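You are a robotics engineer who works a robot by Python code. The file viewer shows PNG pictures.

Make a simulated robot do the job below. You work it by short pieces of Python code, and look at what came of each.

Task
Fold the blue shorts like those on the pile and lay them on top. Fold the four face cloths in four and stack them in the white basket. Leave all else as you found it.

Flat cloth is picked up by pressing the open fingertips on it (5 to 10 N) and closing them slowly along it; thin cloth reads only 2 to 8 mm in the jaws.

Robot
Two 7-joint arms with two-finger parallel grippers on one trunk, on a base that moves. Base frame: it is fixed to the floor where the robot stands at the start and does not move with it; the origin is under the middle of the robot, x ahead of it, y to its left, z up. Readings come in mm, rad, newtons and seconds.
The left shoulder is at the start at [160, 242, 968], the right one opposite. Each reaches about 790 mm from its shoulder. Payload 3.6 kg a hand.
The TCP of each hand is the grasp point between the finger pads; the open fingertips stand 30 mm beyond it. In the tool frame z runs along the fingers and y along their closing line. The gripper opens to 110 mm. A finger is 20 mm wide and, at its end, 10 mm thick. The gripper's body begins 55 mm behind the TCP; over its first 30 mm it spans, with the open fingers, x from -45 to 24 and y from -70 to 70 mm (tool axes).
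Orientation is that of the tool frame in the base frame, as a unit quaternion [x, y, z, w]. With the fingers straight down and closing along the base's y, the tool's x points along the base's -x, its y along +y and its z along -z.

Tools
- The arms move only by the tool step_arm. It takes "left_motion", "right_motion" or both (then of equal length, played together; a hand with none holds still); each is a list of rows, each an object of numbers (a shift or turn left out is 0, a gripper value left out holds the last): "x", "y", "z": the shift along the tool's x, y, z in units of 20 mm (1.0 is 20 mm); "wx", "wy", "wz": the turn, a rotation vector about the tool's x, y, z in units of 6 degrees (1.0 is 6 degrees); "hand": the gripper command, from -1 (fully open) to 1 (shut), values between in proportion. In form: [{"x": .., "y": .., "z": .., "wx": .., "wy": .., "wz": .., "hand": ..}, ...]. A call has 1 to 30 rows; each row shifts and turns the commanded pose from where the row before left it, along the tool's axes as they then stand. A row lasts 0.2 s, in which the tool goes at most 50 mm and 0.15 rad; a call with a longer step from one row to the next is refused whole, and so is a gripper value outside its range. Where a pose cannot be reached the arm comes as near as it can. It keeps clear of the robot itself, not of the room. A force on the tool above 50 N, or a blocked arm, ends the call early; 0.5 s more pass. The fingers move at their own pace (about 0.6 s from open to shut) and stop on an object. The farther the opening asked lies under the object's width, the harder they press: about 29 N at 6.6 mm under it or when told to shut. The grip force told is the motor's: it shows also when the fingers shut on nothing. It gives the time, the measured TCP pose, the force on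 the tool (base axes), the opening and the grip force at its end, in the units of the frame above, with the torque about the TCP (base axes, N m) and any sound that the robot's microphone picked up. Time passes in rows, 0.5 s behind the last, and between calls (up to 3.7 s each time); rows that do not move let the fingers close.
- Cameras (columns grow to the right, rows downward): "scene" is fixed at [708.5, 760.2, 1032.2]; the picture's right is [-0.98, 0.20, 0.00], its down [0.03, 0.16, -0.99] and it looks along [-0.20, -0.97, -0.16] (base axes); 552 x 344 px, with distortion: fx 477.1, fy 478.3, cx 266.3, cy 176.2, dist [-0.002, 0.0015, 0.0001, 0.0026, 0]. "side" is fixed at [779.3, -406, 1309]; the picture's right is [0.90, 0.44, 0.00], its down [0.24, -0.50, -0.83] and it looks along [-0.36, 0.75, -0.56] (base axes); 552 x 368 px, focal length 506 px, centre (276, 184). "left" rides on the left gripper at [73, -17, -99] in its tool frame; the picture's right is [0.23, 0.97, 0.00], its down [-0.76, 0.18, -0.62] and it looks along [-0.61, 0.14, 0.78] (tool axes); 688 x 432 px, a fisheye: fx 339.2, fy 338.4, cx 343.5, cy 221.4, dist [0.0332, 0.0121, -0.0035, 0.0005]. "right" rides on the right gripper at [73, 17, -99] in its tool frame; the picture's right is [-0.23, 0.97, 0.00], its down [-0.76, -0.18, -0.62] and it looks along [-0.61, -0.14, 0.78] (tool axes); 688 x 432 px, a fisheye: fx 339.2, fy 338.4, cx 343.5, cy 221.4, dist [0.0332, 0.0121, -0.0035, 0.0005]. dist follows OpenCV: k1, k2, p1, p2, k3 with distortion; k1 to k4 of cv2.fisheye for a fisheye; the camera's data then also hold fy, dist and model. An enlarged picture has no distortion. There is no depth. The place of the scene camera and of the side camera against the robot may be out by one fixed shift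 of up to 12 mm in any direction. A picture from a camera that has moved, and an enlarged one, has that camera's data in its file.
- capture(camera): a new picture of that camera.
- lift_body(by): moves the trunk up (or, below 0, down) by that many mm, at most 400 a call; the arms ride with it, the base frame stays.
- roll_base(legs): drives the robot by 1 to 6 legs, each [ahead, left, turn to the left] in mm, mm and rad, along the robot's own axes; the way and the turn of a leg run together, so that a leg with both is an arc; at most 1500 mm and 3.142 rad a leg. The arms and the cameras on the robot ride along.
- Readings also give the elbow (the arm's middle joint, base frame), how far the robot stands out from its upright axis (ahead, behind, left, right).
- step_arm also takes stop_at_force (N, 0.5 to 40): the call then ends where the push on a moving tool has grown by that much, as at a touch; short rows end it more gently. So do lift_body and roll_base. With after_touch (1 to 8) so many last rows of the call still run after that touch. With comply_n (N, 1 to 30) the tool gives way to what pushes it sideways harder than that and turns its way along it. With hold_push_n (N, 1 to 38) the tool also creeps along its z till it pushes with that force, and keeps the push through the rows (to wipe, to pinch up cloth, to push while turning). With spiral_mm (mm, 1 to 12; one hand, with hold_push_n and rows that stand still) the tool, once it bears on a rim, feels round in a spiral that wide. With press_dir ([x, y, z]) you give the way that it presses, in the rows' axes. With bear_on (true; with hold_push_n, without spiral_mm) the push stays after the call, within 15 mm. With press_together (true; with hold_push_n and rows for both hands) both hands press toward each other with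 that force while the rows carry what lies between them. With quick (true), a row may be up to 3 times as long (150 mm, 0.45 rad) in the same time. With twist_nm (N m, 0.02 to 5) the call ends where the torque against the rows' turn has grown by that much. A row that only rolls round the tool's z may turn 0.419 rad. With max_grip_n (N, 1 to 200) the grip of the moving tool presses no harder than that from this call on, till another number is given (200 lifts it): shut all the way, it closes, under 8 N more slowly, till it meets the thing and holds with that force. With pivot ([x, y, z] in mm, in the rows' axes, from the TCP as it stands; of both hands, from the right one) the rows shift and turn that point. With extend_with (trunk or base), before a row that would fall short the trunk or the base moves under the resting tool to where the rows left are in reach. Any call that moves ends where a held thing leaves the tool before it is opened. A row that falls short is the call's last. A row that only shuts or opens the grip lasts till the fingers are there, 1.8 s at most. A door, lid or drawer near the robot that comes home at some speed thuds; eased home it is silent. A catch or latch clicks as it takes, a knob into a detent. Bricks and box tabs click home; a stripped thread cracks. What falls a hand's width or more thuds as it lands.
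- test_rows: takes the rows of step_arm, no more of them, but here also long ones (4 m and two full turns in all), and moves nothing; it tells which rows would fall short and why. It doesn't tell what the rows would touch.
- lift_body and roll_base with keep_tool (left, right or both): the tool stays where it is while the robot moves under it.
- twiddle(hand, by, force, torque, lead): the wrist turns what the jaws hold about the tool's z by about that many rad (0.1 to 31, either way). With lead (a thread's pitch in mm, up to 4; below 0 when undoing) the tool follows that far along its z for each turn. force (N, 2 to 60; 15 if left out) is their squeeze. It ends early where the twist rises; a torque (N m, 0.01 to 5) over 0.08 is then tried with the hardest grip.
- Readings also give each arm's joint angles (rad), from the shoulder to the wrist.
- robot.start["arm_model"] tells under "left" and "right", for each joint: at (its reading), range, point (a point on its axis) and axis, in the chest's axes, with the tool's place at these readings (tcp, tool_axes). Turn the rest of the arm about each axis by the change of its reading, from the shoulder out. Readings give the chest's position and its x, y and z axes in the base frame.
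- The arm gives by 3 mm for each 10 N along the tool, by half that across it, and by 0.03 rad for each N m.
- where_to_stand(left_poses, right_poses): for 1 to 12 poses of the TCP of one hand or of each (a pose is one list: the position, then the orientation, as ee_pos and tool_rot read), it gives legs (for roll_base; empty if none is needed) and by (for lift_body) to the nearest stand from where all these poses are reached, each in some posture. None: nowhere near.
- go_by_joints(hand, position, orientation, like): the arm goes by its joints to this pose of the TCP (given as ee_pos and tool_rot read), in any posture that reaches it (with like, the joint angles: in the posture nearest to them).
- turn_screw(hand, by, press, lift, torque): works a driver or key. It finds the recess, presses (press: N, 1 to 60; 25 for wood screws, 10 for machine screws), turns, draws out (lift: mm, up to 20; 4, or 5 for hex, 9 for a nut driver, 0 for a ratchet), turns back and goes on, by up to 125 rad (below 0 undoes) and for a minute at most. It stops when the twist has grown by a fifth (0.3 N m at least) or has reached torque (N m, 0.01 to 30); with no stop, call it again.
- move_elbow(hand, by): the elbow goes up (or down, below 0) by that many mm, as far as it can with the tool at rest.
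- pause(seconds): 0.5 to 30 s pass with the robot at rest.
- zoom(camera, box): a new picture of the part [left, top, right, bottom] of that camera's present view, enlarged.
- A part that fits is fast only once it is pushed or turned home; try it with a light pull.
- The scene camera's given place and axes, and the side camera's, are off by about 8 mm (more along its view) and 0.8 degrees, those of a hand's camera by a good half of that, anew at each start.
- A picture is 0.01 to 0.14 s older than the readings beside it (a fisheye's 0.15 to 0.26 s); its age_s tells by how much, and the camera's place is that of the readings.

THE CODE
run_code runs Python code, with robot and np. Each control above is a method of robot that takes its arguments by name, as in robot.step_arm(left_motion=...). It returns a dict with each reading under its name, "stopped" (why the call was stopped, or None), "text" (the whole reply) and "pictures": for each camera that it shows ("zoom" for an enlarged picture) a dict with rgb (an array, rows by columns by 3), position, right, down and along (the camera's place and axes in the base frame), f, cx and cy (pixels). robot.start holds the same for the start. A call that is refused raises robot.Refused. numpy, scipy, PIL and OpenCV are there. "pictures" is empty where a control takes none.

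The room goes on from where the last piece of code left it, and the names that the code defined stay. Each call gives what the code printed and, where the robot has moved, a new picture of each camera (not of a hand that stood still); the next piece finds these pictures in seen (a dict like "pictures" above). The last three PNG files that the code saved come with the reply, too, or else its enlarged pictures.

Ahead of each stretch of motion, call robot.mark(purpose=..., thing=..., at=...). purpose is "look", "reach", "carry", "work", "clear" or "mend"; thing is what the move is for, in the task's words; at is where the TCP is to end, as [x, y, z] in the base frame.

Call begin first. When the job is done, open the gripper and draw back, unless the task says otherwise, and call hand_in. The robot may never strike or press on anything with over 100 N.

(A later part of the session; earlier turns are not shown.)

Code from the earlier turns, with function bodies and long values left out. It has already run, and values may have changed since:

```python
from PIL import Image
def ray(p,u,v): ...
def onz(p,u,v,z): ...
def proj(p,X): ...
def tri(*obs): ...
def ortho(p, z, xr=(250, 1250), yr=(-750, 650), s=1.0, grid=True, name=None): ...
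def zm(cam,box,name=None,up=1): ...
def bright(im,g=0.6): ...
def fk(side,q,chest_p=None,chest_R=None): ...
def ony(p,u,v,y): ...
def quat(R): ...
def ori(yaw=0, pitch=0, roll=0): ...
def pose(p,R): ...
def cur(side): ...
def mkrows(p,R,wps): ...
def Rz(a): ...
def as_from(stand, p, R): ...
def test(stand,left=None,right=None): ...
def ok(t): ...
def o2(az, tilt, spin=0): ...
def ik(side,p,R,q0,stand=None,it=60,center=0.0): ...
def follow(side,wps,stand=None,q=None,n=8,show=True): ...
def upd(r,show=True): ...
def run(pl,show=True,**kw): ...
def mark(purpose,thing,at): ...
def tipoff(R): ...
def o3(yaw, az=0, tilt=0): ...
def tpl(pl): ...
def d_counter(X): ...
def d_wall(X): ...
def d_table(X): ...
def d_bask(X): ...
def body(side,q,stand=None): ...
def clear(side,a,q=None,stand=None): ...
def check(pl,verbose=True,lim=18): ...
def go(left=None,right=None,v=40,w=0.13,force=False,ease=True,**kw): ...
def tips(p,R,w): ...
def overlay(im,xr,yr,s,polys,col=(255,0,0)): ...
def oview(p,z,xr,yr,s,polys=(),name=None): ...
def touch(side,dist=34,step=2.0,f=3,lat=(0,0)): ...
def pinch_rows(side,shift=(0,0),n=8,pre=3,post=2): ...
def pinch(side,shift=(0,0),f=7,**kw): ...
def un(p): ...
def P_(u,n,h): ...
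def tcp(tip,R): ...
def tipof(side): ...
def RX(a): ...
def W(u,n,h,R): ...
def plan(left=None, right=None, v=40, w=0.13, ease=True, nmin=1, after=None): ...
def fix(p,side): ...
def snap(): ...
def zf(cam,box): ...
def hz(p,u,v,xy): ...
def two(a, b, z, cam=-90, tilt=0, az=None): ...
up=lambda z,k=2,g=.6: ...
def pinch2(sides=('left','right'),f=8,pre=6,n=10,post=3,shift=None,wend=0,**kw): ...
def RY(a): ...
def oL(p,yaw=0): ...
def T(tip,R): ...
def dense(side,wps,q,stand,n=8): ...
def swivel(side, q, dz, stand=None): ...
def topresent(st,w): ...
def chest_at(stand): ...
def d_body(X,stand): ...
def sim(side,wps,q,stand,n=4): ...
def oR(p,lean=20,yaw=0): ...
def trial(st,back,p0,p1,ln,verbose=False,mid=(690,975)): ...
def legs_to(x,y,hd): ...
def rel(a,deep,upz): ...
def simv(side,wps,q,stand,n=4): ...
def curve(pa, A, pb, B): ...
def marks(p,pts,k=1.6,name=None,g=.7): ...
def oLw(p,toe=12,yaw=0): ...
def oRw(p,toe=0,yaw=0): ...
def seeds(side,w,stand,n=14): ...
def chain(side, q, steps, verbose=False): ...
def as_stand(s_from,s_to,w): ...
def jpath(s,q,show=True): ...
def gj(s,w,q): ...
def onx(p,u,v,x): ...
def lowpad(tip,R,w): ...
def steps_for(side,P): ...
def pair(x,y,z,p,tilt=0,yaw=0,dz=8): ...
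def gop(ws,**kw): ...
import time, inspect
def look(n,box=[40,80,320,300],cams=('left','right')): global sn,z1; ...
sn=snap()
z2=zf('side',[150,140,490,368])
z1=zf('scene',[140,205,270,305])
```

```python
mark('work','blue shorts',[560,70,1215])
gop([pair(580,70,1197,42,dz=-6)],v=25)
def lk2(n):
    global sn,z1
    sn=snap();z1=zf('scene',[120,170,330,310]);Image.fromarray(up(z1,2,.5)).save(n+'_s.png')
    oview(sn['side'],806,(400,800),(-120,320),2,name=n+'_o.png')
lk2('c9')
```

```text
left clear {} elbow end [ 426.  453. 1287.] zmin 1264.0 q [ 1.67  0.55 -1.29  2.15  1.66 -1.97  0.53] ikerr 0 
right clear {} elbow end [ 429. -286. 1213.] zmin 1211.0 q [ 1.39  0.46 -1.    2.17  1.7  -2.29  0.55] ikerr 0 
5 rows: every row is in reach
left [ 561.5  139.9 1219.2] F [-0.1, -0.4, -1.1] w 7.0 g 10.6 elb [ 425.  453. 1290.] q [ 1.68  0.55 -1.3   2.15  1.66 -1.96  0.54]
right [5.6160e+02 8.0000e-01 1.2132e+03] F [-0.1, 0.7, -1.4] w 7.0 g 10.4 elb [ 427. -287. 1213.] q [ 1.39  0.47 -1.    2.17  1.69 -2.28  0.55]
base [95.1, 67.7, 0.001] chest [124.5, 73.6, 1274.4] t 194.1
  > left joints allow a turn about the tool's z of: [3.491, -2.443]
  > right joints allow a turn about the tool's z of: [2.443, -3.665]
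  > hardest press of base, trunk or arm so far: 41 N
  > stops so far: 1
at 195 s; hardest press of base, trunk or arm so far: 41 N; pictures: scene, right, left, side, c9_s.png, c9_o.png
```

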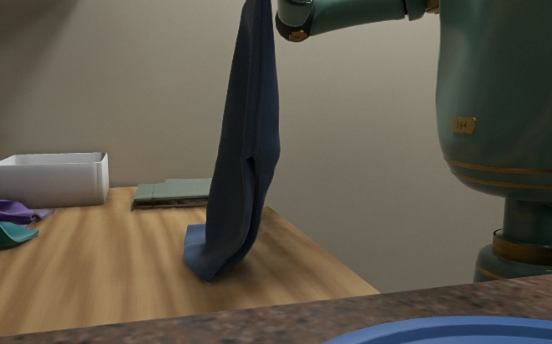

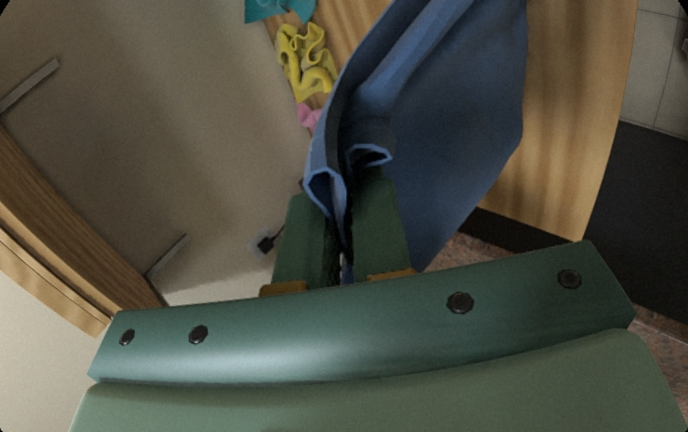

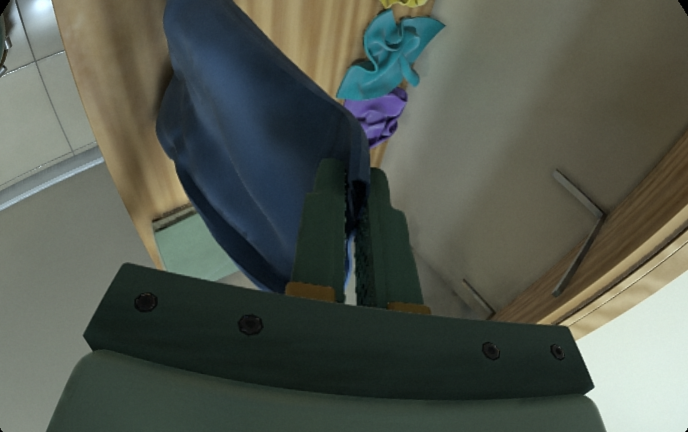

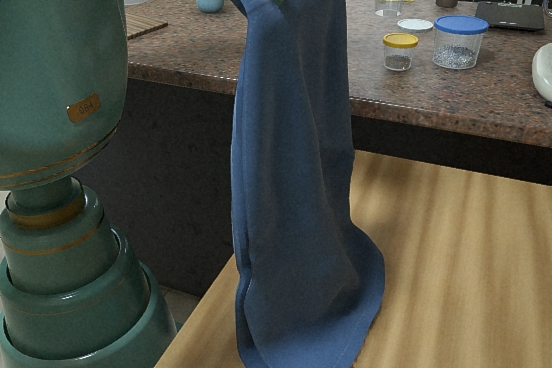

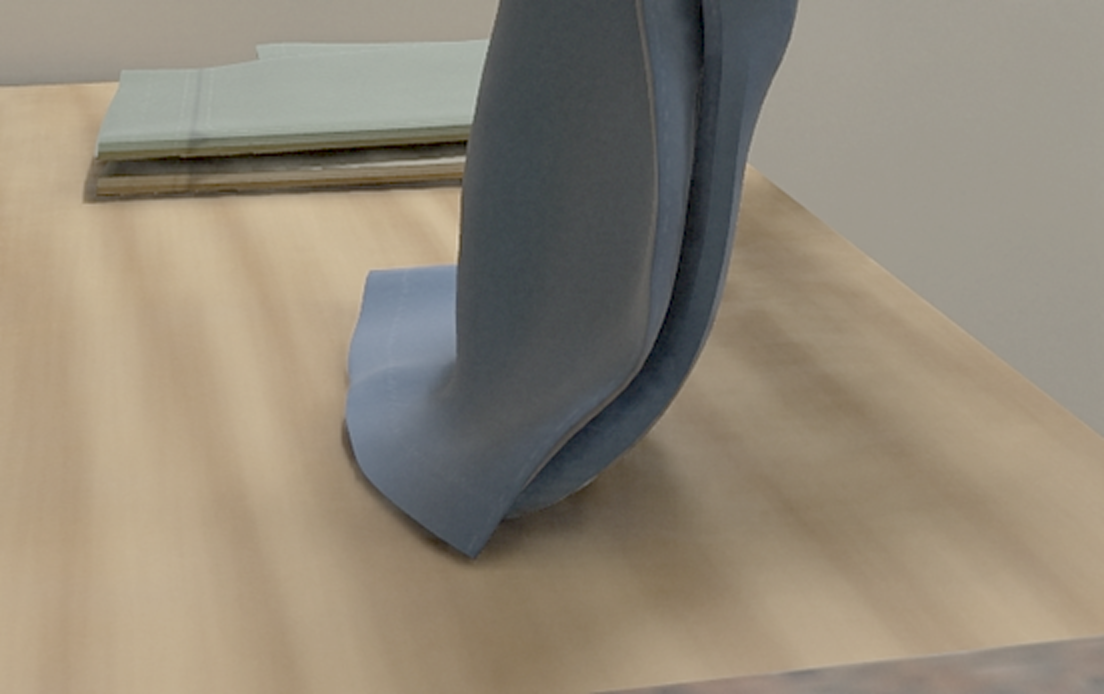

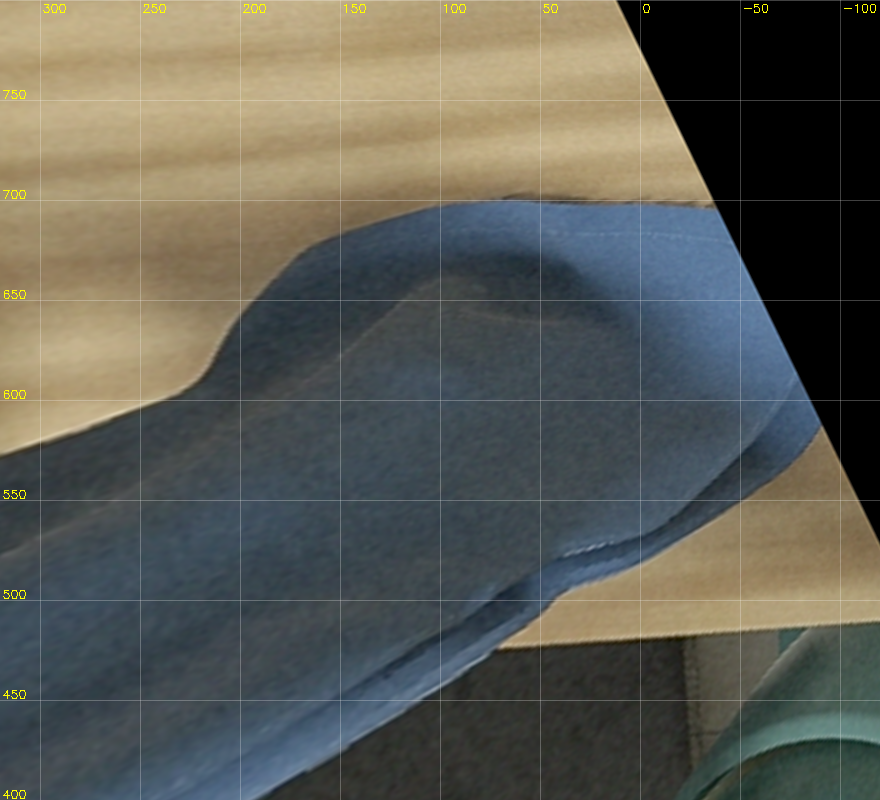

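```python
mark('work','blue shorts',[440,50,1100])
r=upd(robot.roll_base(legs=legs_to(-50,55,0),keep_tool='both'))
print(tipof('left').round(),tipof('right').round())
gop([pair(520,55,1160,42,dz=-4),pair(450,45,1095,40,dz=0)],v=28)
lk2('c10')
```

```text
left [ 558.6  140.7 1219.5] F [-0.2, 0.2, -0.9] w 7.0 g 10.5 elb [ 291.  407. 1262.] q [ 1.58  0.42 -1.19  1.58  1.46 -1.69 -0.05]
right [ 558.9    1.4 1213.2] F [0.0, 0.5, -1.5] w 7.0 g 10.5 elb [ 295. -238. 1202.] q [ 1.36  0.26 -0.88  1.56  1.32 -1.93 -0.09]
base [-56.0, 61.5, -0.002] chest [-24.0, 61.7, 1273.6] t 198.4
  > hardest press of base, trunk or arm so far: 41 N
  > stops so far: 1
[ 576.  136. 1200.] [ 576.    6. 1194.]
left clear {} elbow end [ 275.  431. 1211.] zmin 1211.0 q [ 1.42  0.51 -1.37  2.08  1.33 -1.83  0.44] ikerr 0 
right clear {} elbow end [ 243. -308. 1130.] zmin 1130.0 q [ 1.08  0.5  -0.98  2.13  1.32 -2.08  0.27] ikerr 0 
7 rows: every row is in reach
left [ 433.6  114.4 1114.2] F [-0.2, 0.1, -0.8] w 7.0 g 10.2 elb [ 276.  430. 1212.] q [ 1.42  0.51 -1.37  2.09  1.33 -1.84  0.45]
right [ 433.5  -24.4 1114.5] F [0.3, 0.6, -1.1] w 7.0 g 10.9 elb [ 244. -310. 1133.] q [ 1.09  0.5  -0.99  2.14  1.32 -2.06  0.28]
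base [-55.9, 61.5, -0.002] chest [-23.8, 61.7, 1273.6] t 200.7
  > left joints allow a turn about the tool's z of: [3.491, -3.142]
  > right joints allow a turn about the tool's z of: [3.316, -3.316]
  > hardest press of base, trunk or arm so far: 41 N
  > stops so far: 1
at 201 s; hardest press of base, trunk or arm so far: 41 N; pictures: scene, right, left, side, c10_s.png, c10_o.png
```

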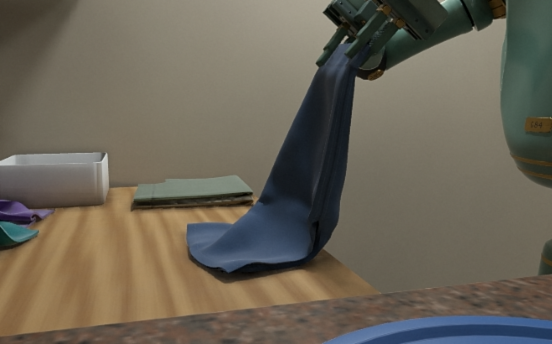

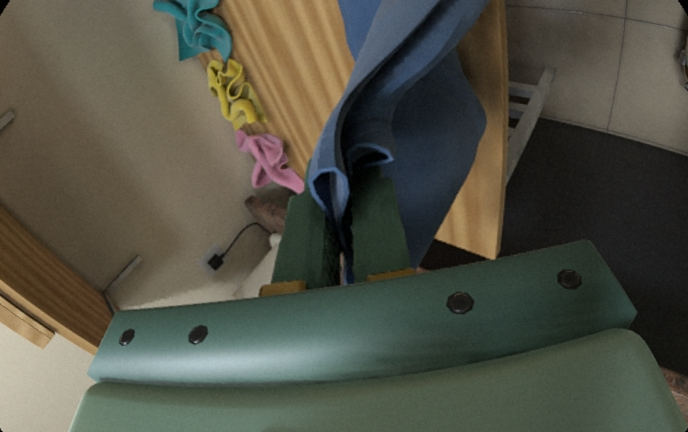

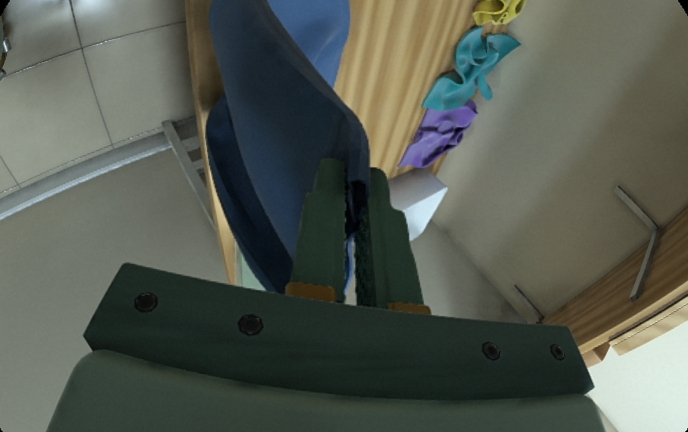

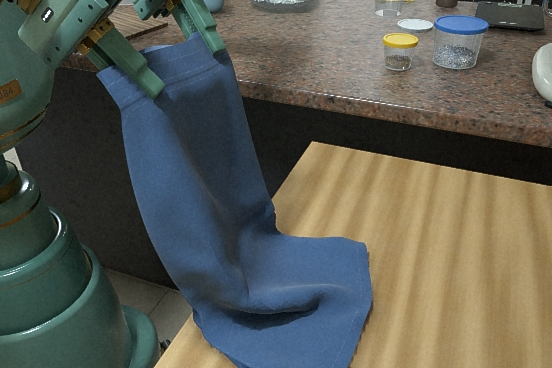

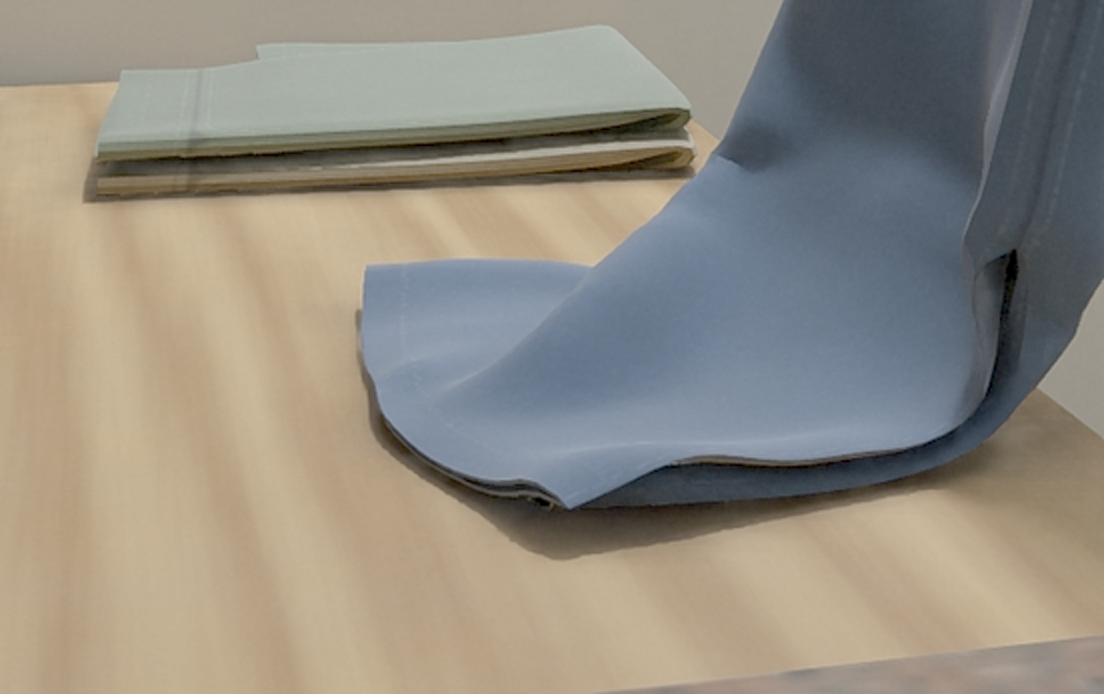

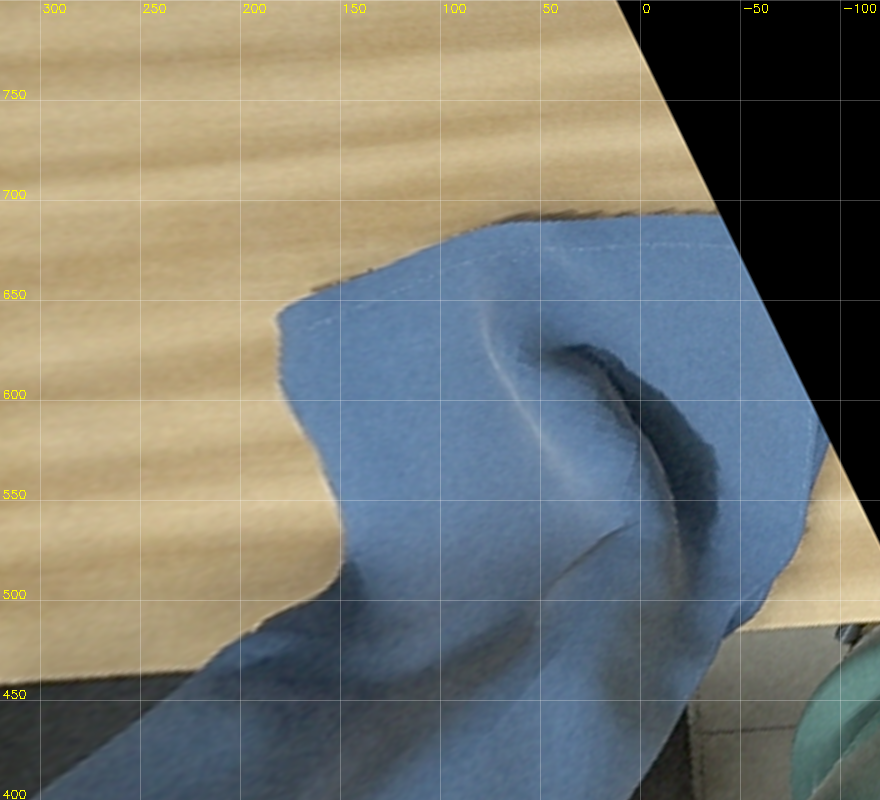

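```python
print(onz(z1,365/2,265/2,808).round())
mark('work','blue shorts',[385,125,1045])
gop([pair(425,95,1065,42,dz=0),pair(395,125,1025,45,dz=0)],v=28)
lk2('c11')
```

```text
[682. -90. 808.]
left clear {} elbow end [ 203.  514. 1168.] zmin 1168.0 q [ 1.17  0.83 -1.45  2.38  0.92 -1.69  0.43] ikerr 0 
right clear {} elbow end [ 232. -250. 1080.] zmin 1080.0 q [ 0.94  0.31 -1.25  2.16  0.94 -2.11  0.48] ikerr 0 
6 rows: every row is in reach
left [ 376.8  194.6 1043.9] F [-0.3, 0.1, -1.2] w 7.0 g 10.3 elb [ 203.  514. 1167.] q [ 1.17  0.83 -1.44  2.38  0.93 -1.69  0.43]
right [ 376.    56.  1043.7] F [0.2, 0.2, -0.5] w 7.0 g 10.7 elb [ 231. -248. 1078.] q [ 0.93  0.31 -1.24  2.16  0.95 -2.13  0.48]
base [-55.9, 61.5, -0.002] chest [-24.0, 61.8, 1273.3] t 202.7
  > left joints allow a turn about the tool's z of: [4.189, -3.665]
  > right joints allow a turn about the tool's z of: [2.269, -4.538]
  > hardest press of base, trunk or arm so far: 41 N
  > stops so far: 1
at 203 s; hardest press of base, trunk or arm so far: 41 N; pictures: scene, right, left, side, c11_s.png, c11_o.png
```

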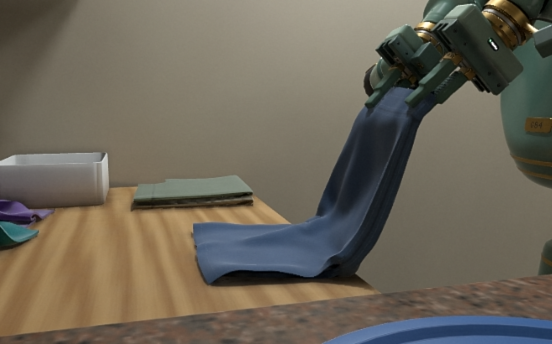

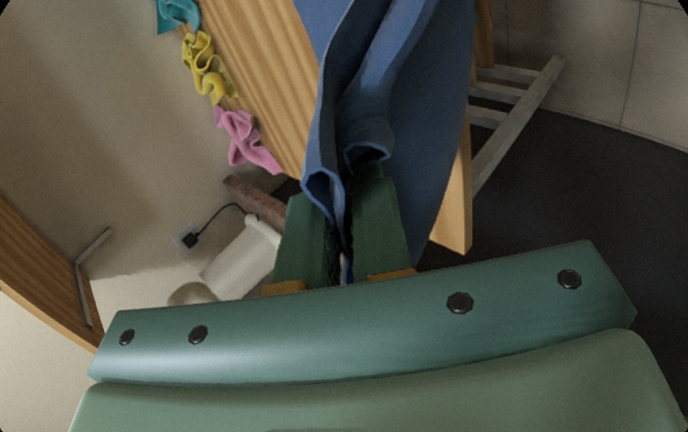

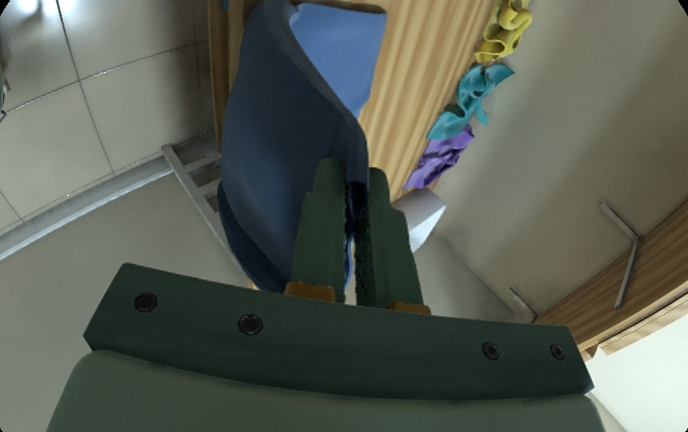

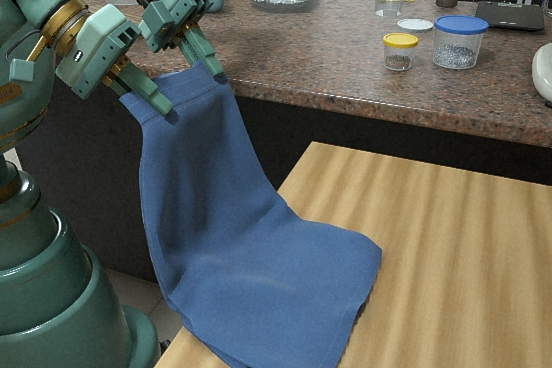

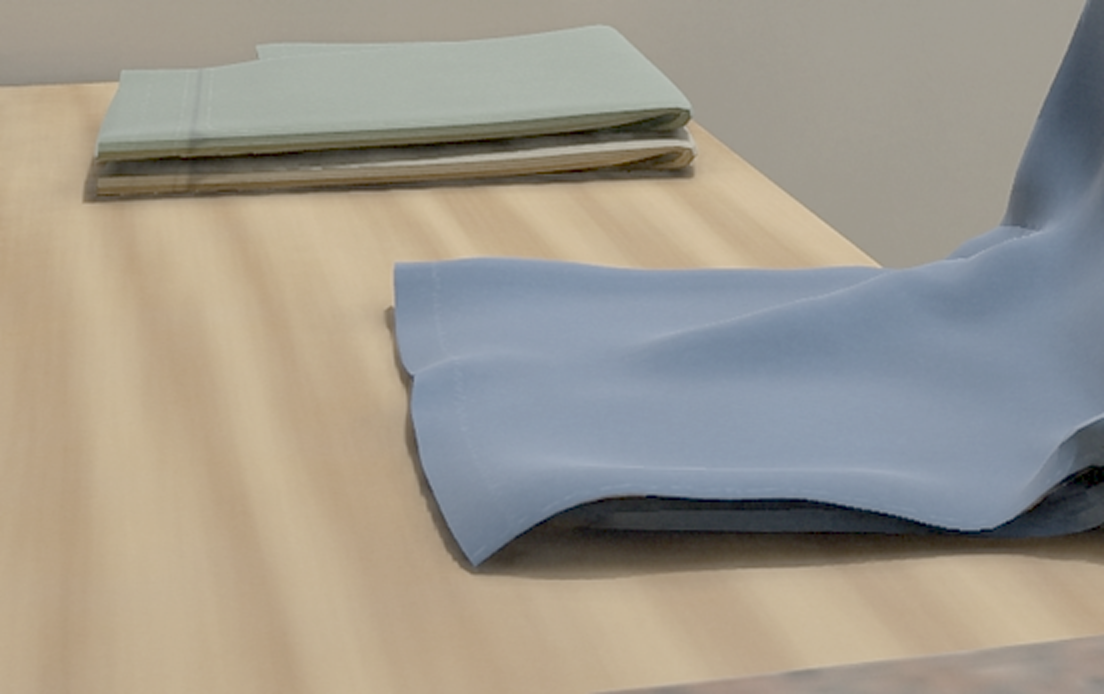

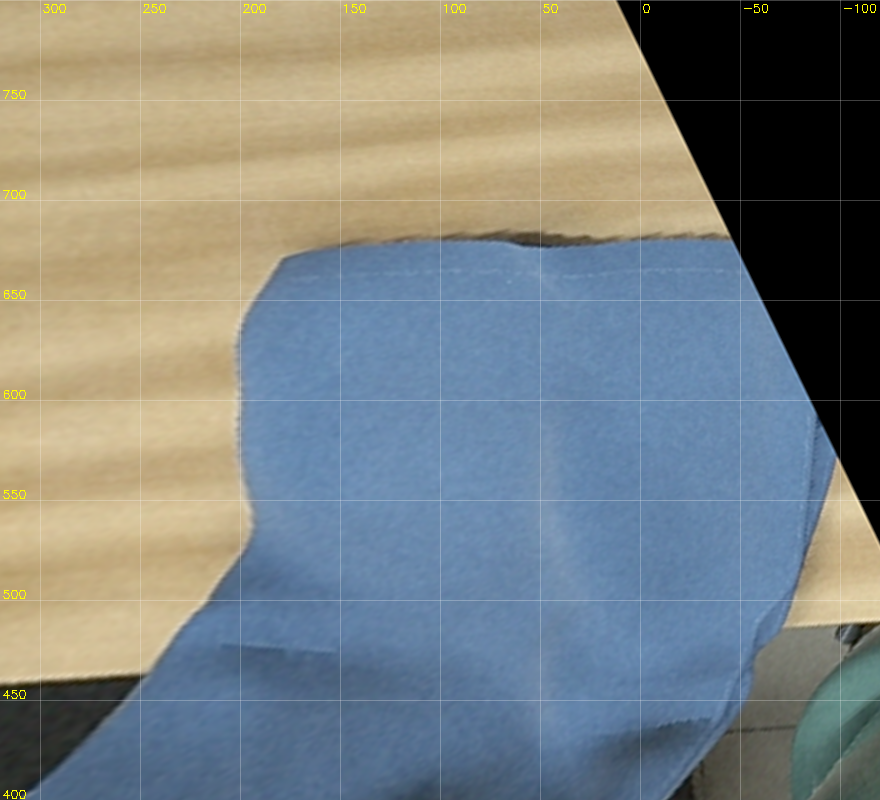

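```python
mark('work','blue shorts',[545,125,1065])
gop([pair(376,125,1046,38,dz=0)],v=25)
z1=zf('scene',[120,170,330,310]);s2=snap()
oview(s2['side'],806,(400,800),(-120,320),2,name='c12_o0.png')
r=upd(robot.roll_base(legs=legs_to(128,61,0)))
print(tipof('left').round(),tipof('right').round())
sn=snap();z1=zf('scene',[150,120,400,310]);Image.fromarray(up(z1,2,.5)).save('c12_s.png')
oview(sn['side'],806,(400,800),(-120,320),2,name='c12_o.png')
```

```text
left clear {} elbow end [ 212.  514. 1188.] zmin 1172.0 q [ 1.26  0.83 -1.4   2.42  1.21 -1.78  0.47] ikerr 0 
right clear {} elbow end [ 237. -235. 1081.] zmin 1078.0 q [ 0.95  0.26 -1.14  2.19  1.25 -2.35  0.6 ] ikerr 0 
3 rows: every row is in reach
left [ 359.7  194.4 1066.1] F [0.0, -0.1, -0.6] w 7.0 g 10.3 elb [ 212.  514. 1188.] q [ 1.26  0.83 -1.4   2.43  1.21 -1.79  0.47]
right [ 361.3   55.2 1065.8] F [0.0, 0.7, -1.1] w 7.0 g 10.1 elb [ 237. -236. 1081.] q [ 0.95  0.26 -1.14  2.2   1.24 -2.34  0.59]
base [-55.9, 61.5, -0.002] chest [-24.0, 61.8, 1273.2] t 204.1
  > left joints allow a turn about the tool's z of: [4.014, -3.316]
  > right joints allow a turn about the tool's z of: [2.269, -3.84]
  > hardest press of base, trunk or arm so far: 41 N
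  > stops so far: 1
left [ 544.4  194.9 1065.7] F [-0.3, -0.3, -0.9] w 7.0 g 10.5 elb [ 395.  514. 1188.] q [ 1.26  0.83 -1.4   2.42  1.21 -1.79  0.47]
right [ 545.3   55.7 1065.4] F [0.0, 0.5, -0.8] w 7.0 g 10.4 elb [ 422. -236. 1082.] q [ 0.95  0.26 -1.14  2.19  1.25 -2.34  0.6 ]
base [126.8, 64.9, -0.003] chest [160.7, 61.8, 1273.0] t 207.0
  > hardest press of base, trunk or arm so far: 41 N
  > stops so far: 1
[ 560.  190. 1046.] [ 561.   60. 1045.]
at 207 s; hardest press of base, trunk or arm so far: 41 N; pictures: scene, right, left, side, c12_o0.png, c12_s.png, c12_o.png
```

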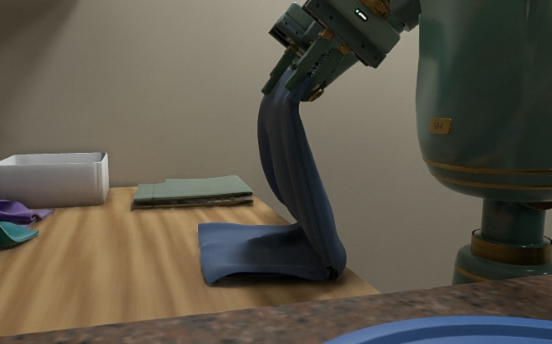

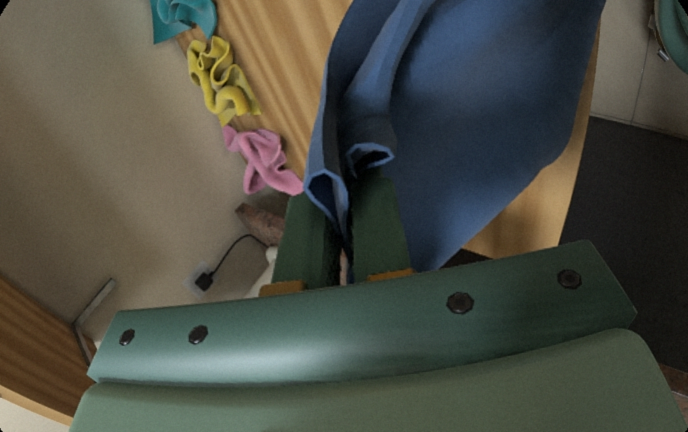

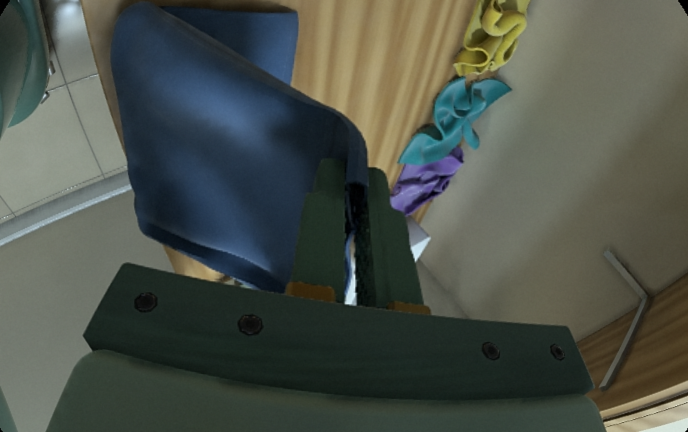

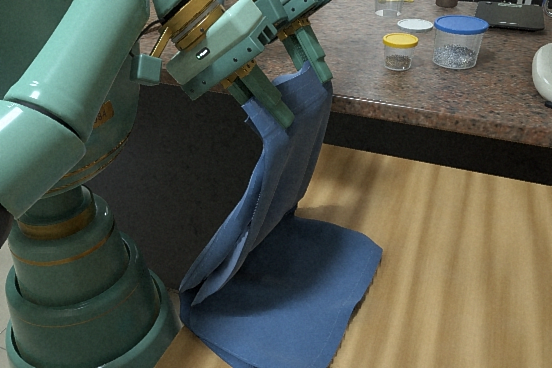

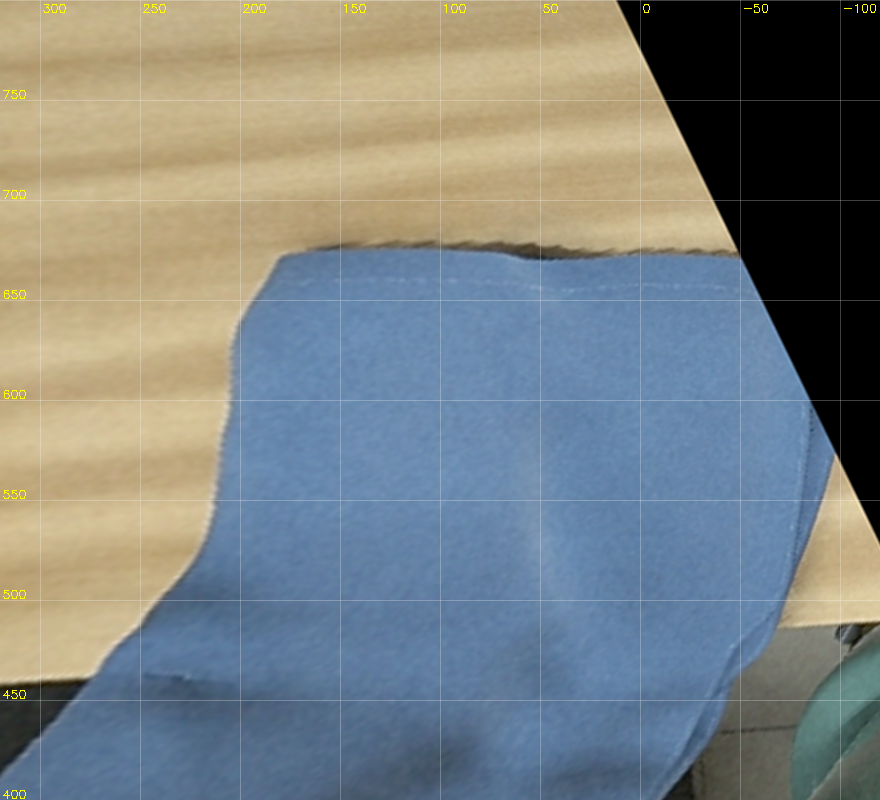

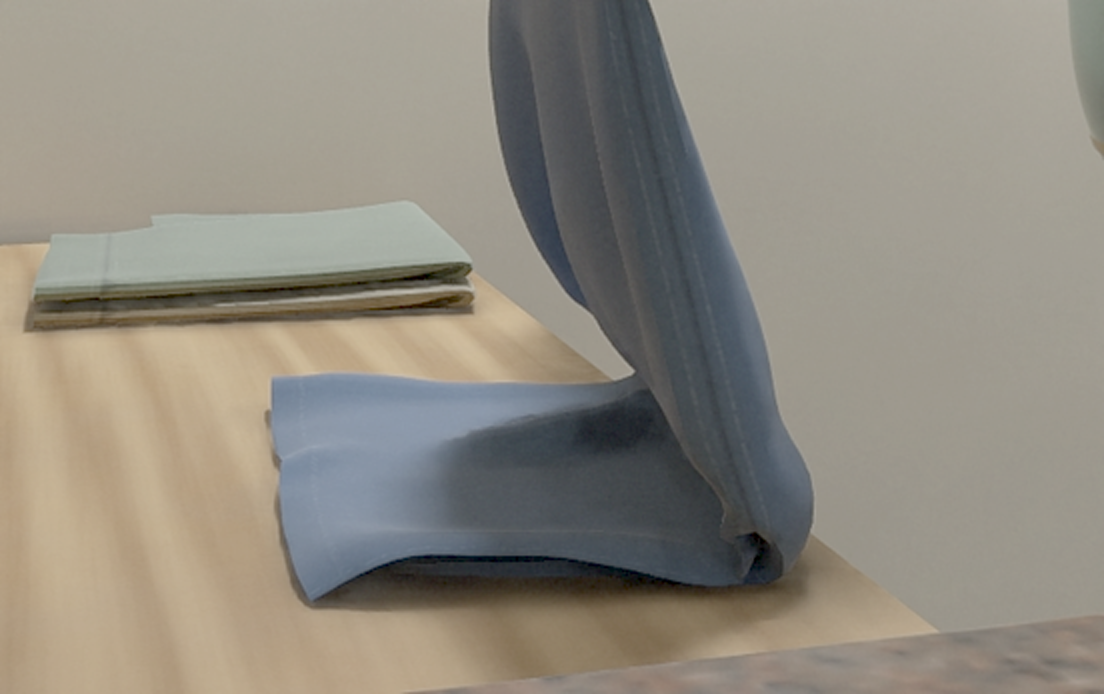

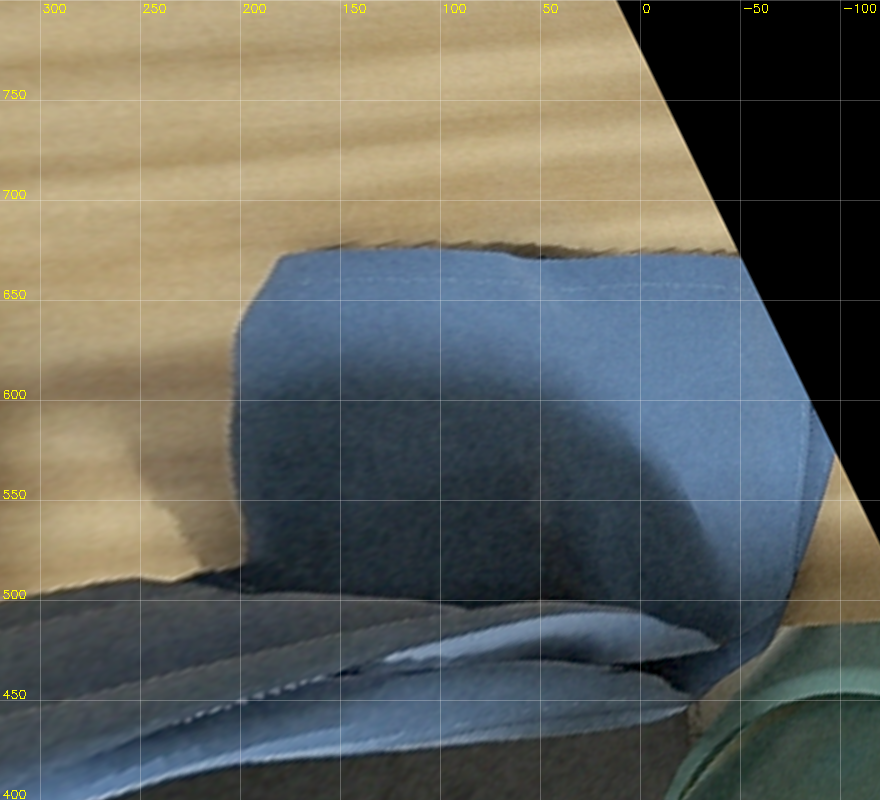

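```python
mark('work','blue shorts',[325,125,1065])
r=upd(robot.roll_base(legs=legs_to(-92,58,0)))
print(tipof('left').round(),tipof('right').round())
sn=snap();z1=zf('scene',[170,120,420,310]);Image.fromarray(up(z1,2,.5)).save('c13_s.png')
oview(sn['side'],806,(400,800),(-120,320),2,name='c13_o.png')
```

```text
left [ 324.9  189.5 1066.8] F [-0.3, -0.2, -0.8] w 7.0 g 10.4 elb [ 176.  508. 1188.] q [ 1.26  0.83 -1.4   2.42  1.21 -1.79  0.47]
right [ 326.9   50.  1066.5] F [0.0, 0.7, -0.9] w 7.0 g 10.6 elb [ 206. -242. 1082.] q [ 0.95  0.26 -1.14  2.19  1.25 -2.34  0.6 ]
base [-85.2, 52.9, 0.01] chest [-58.5, 54.5, 1273.2] t 209.2
  > hardest press of base, trunk or arm so far: 41 N
  > stops so far: 1
[ 341.  185. 1047.] [ 343.   55. 1046.]
at 210 s; hardest press of base, trunk or arm so far: 41 N; pictures: scene, right, left, side, c13_s.png, c13_o.png
```

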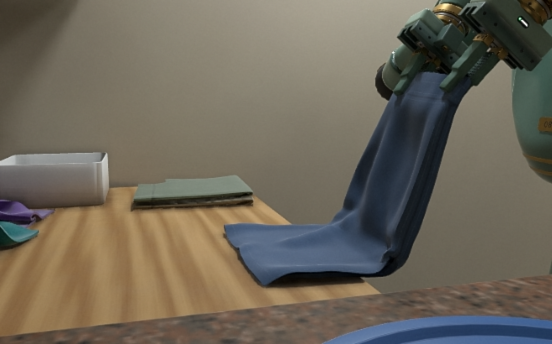

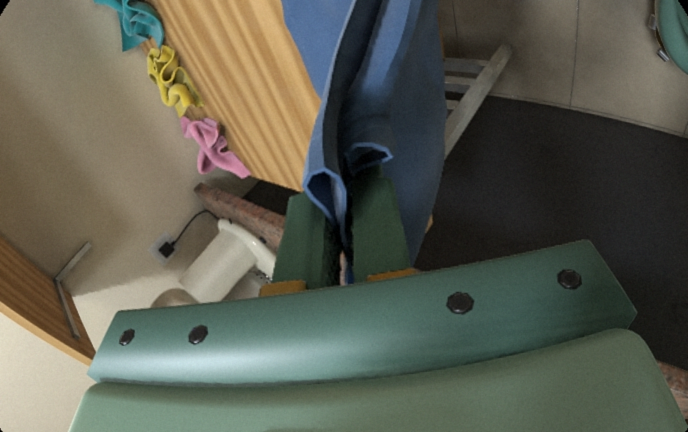

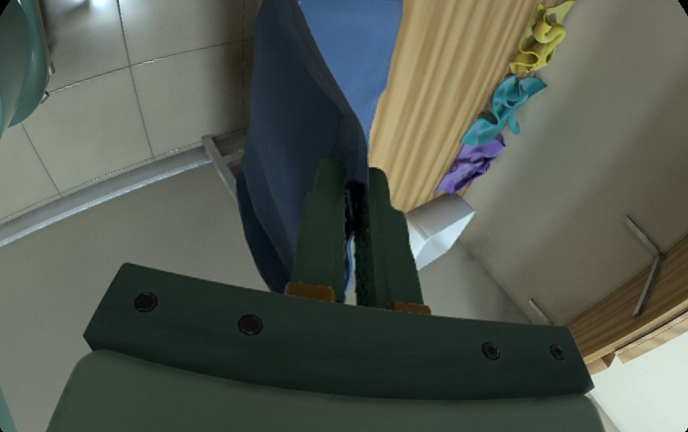

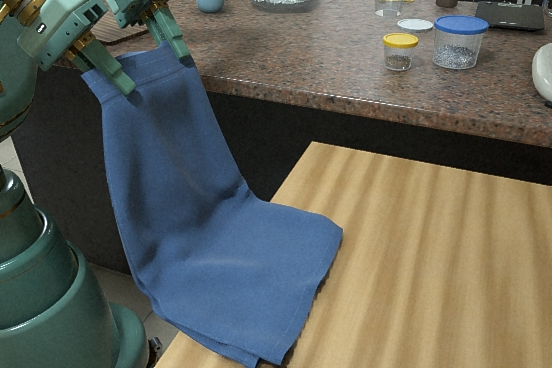

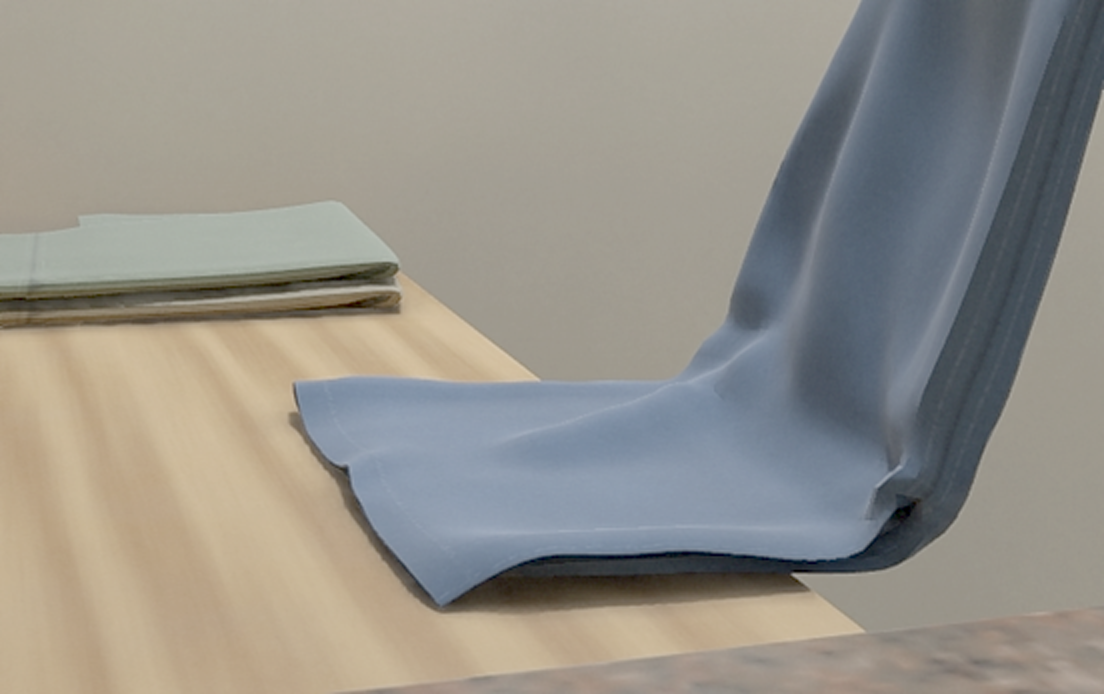

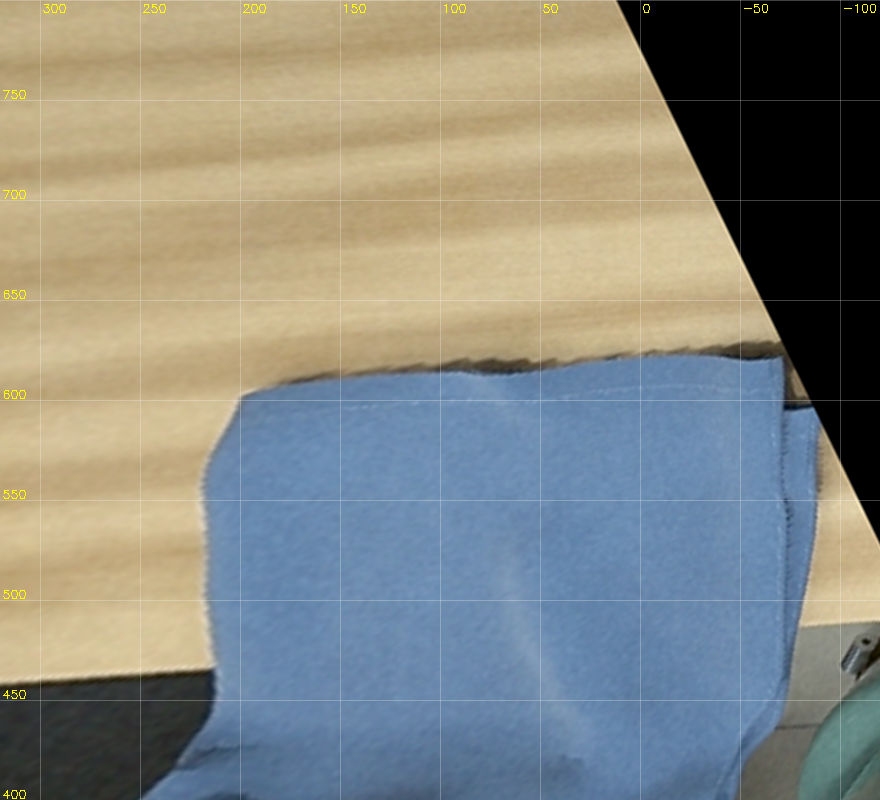

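```python
mark('work','blue shorts',[520,135,1110])
gop([pair(400,125,1085,36,dz=0),pair(470,132,1100,32,dz=0),pair(535,138,1080,25,dz=0)],v=28)
r=upd(robot.roll_base(legs=legs_to(95,110,0),keep_tool='both'))
print(tipof('left').round(),tipof('right').round())
sn=snap();z1=zf('scene',[170,120,420,310]);Image.fromarray(up(z1,2,.5)).save('c14_s.png')
oview(sn['side'],806,(400,800),(-120,320),2,name='c14_o.png')
```

```text
left clear {} elbow end [ 236.  435. 1224.] zmin 1195.0 q [ 1.45  0.54 -1.25  1.44  1.64 -1.6  -0.28] ikerr 0 
right clear {} elbow end [ 258. -162. 1173.] zmin 1089.0 q [ 1.27 -0.   -0.88  1.17  1.29 -1.91 -0.14] ikerr 0 
9 rows: every row is in reach
left [ 525.8  207.5 1102.3] F [-0.3, 0.1, -1.0] w 7.0 g 10.2 elb [ 238.  435. 1223.] q [ 1.44  0.54 -1.24  1.45  1.64 -1.6  -0.28]
right [ 525.7   68.6 1102.4] F [-0.3, 0.2, -0.6] w 7.0 g 10.1 elb [ 261. -165. 1175.] q [ 1.28  0.01 -0.9   1.18  1.31 -1.9  -0.13]
base [-84.7, 52.9, 0.01] chest [-56.6, 54.5, 1273.1] t 212.1
  > left joints allow a turn about the tool's z of: [2.618, -3.316]
  > right joints allow a turn about the tool's z of: [3.491, -2.793]
  > hardest press of base, trunk or arm so far: 41 N
  > stops so far: 1
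left [ 520.   211.  1102.6] F [-0.2, -0.6, -0.7] w 7.0 g 9.9 elb [ 395.  527. 1236.] q [ 1.49  0.68 -1.39  2.21  1.66 -1.81  0.46]
right [ 519.9   71.5 1102.7] F [0.0, 0.6, -1.0] w 7.0 g 10.6 elb [ 407. -217. 1140.] q [ 1.15  0.36 -1.04  2.11  1.73 -2.34  0.64]
base [85.7, 113.1, -0.0] chest [117.6, 111.9, 1273.6] t 216.5
  > hardest press of base, trunk or arm so far: 41 N
  > stops so far: 1
[ 531.  206. 1079.] [ 531.   76. 1079.]
at 217 s; hardest press of base, trunk or arm so far: 41 N; pictures: scene, right, left, side, c14_s.png, c14_o.png
```

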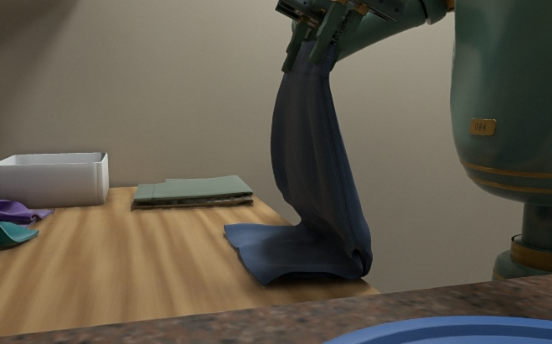

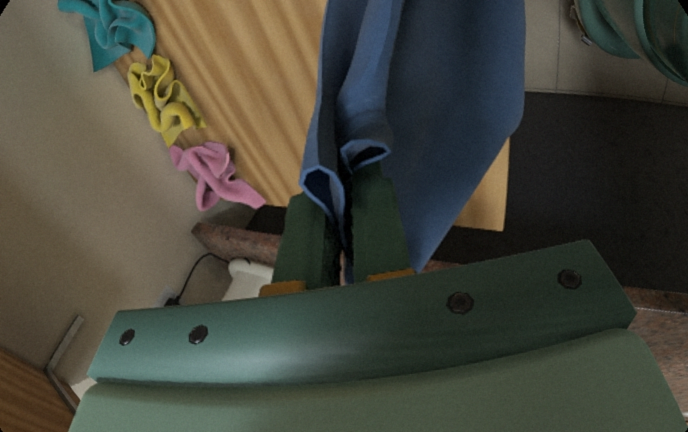

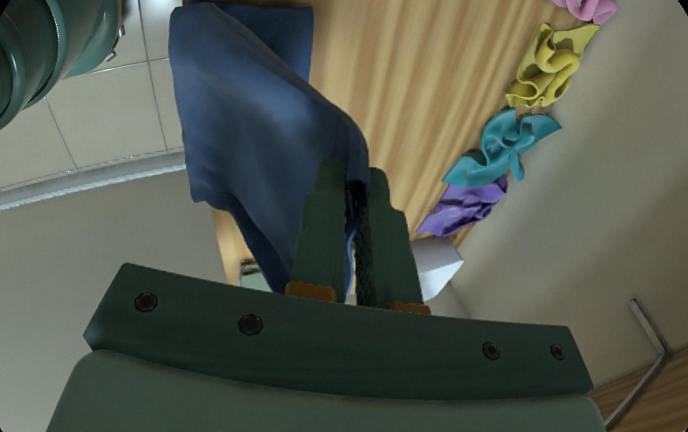

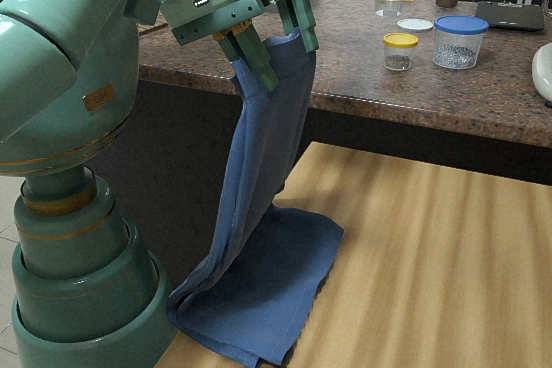

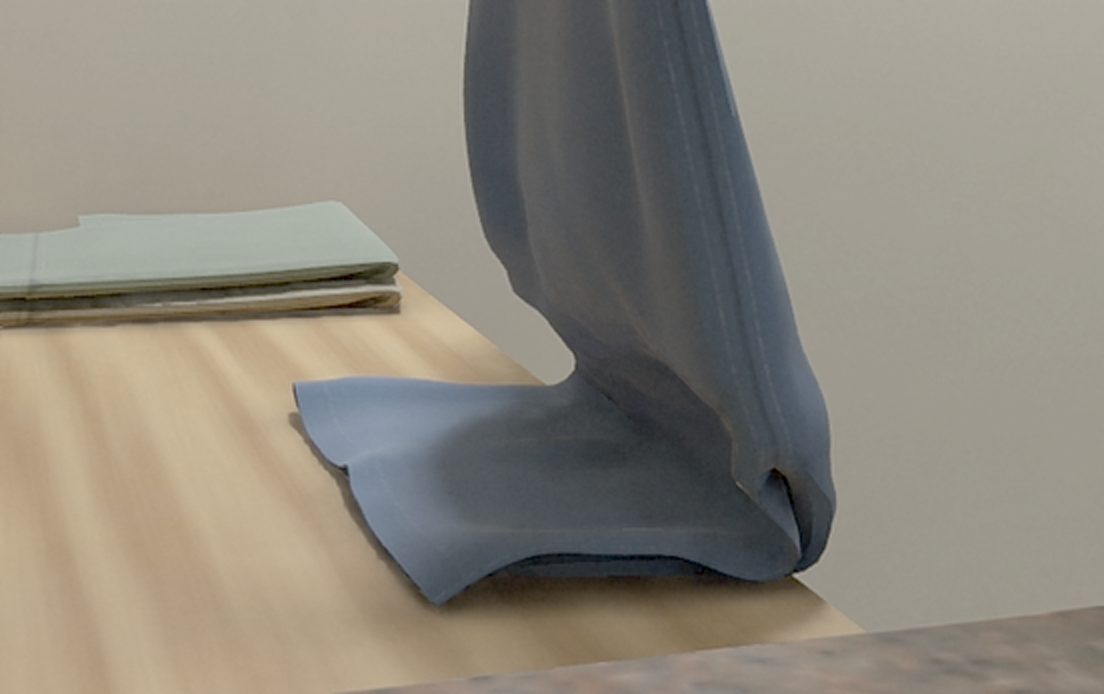

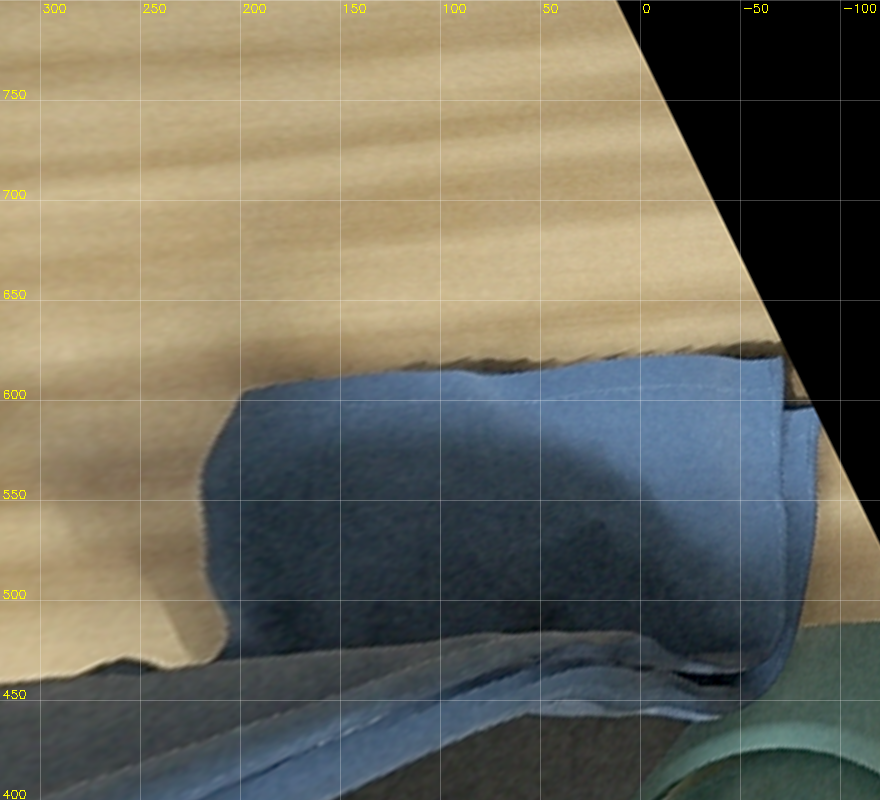

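```python
zp=zf('scene',[120,160,270,225]);Image.fromarray(up(zp,2,.6)).save('c15_p.png');print(zp['rgb'].shape)
oview(zp,826,(480,850),(-650,-240),2,name='c15_o.png')
```

```text
(347, 552, 3)
at 217 s; hardest press of base, trunk or arm so far: 41 N; pictures: c15_p.png, c15_o.png
```

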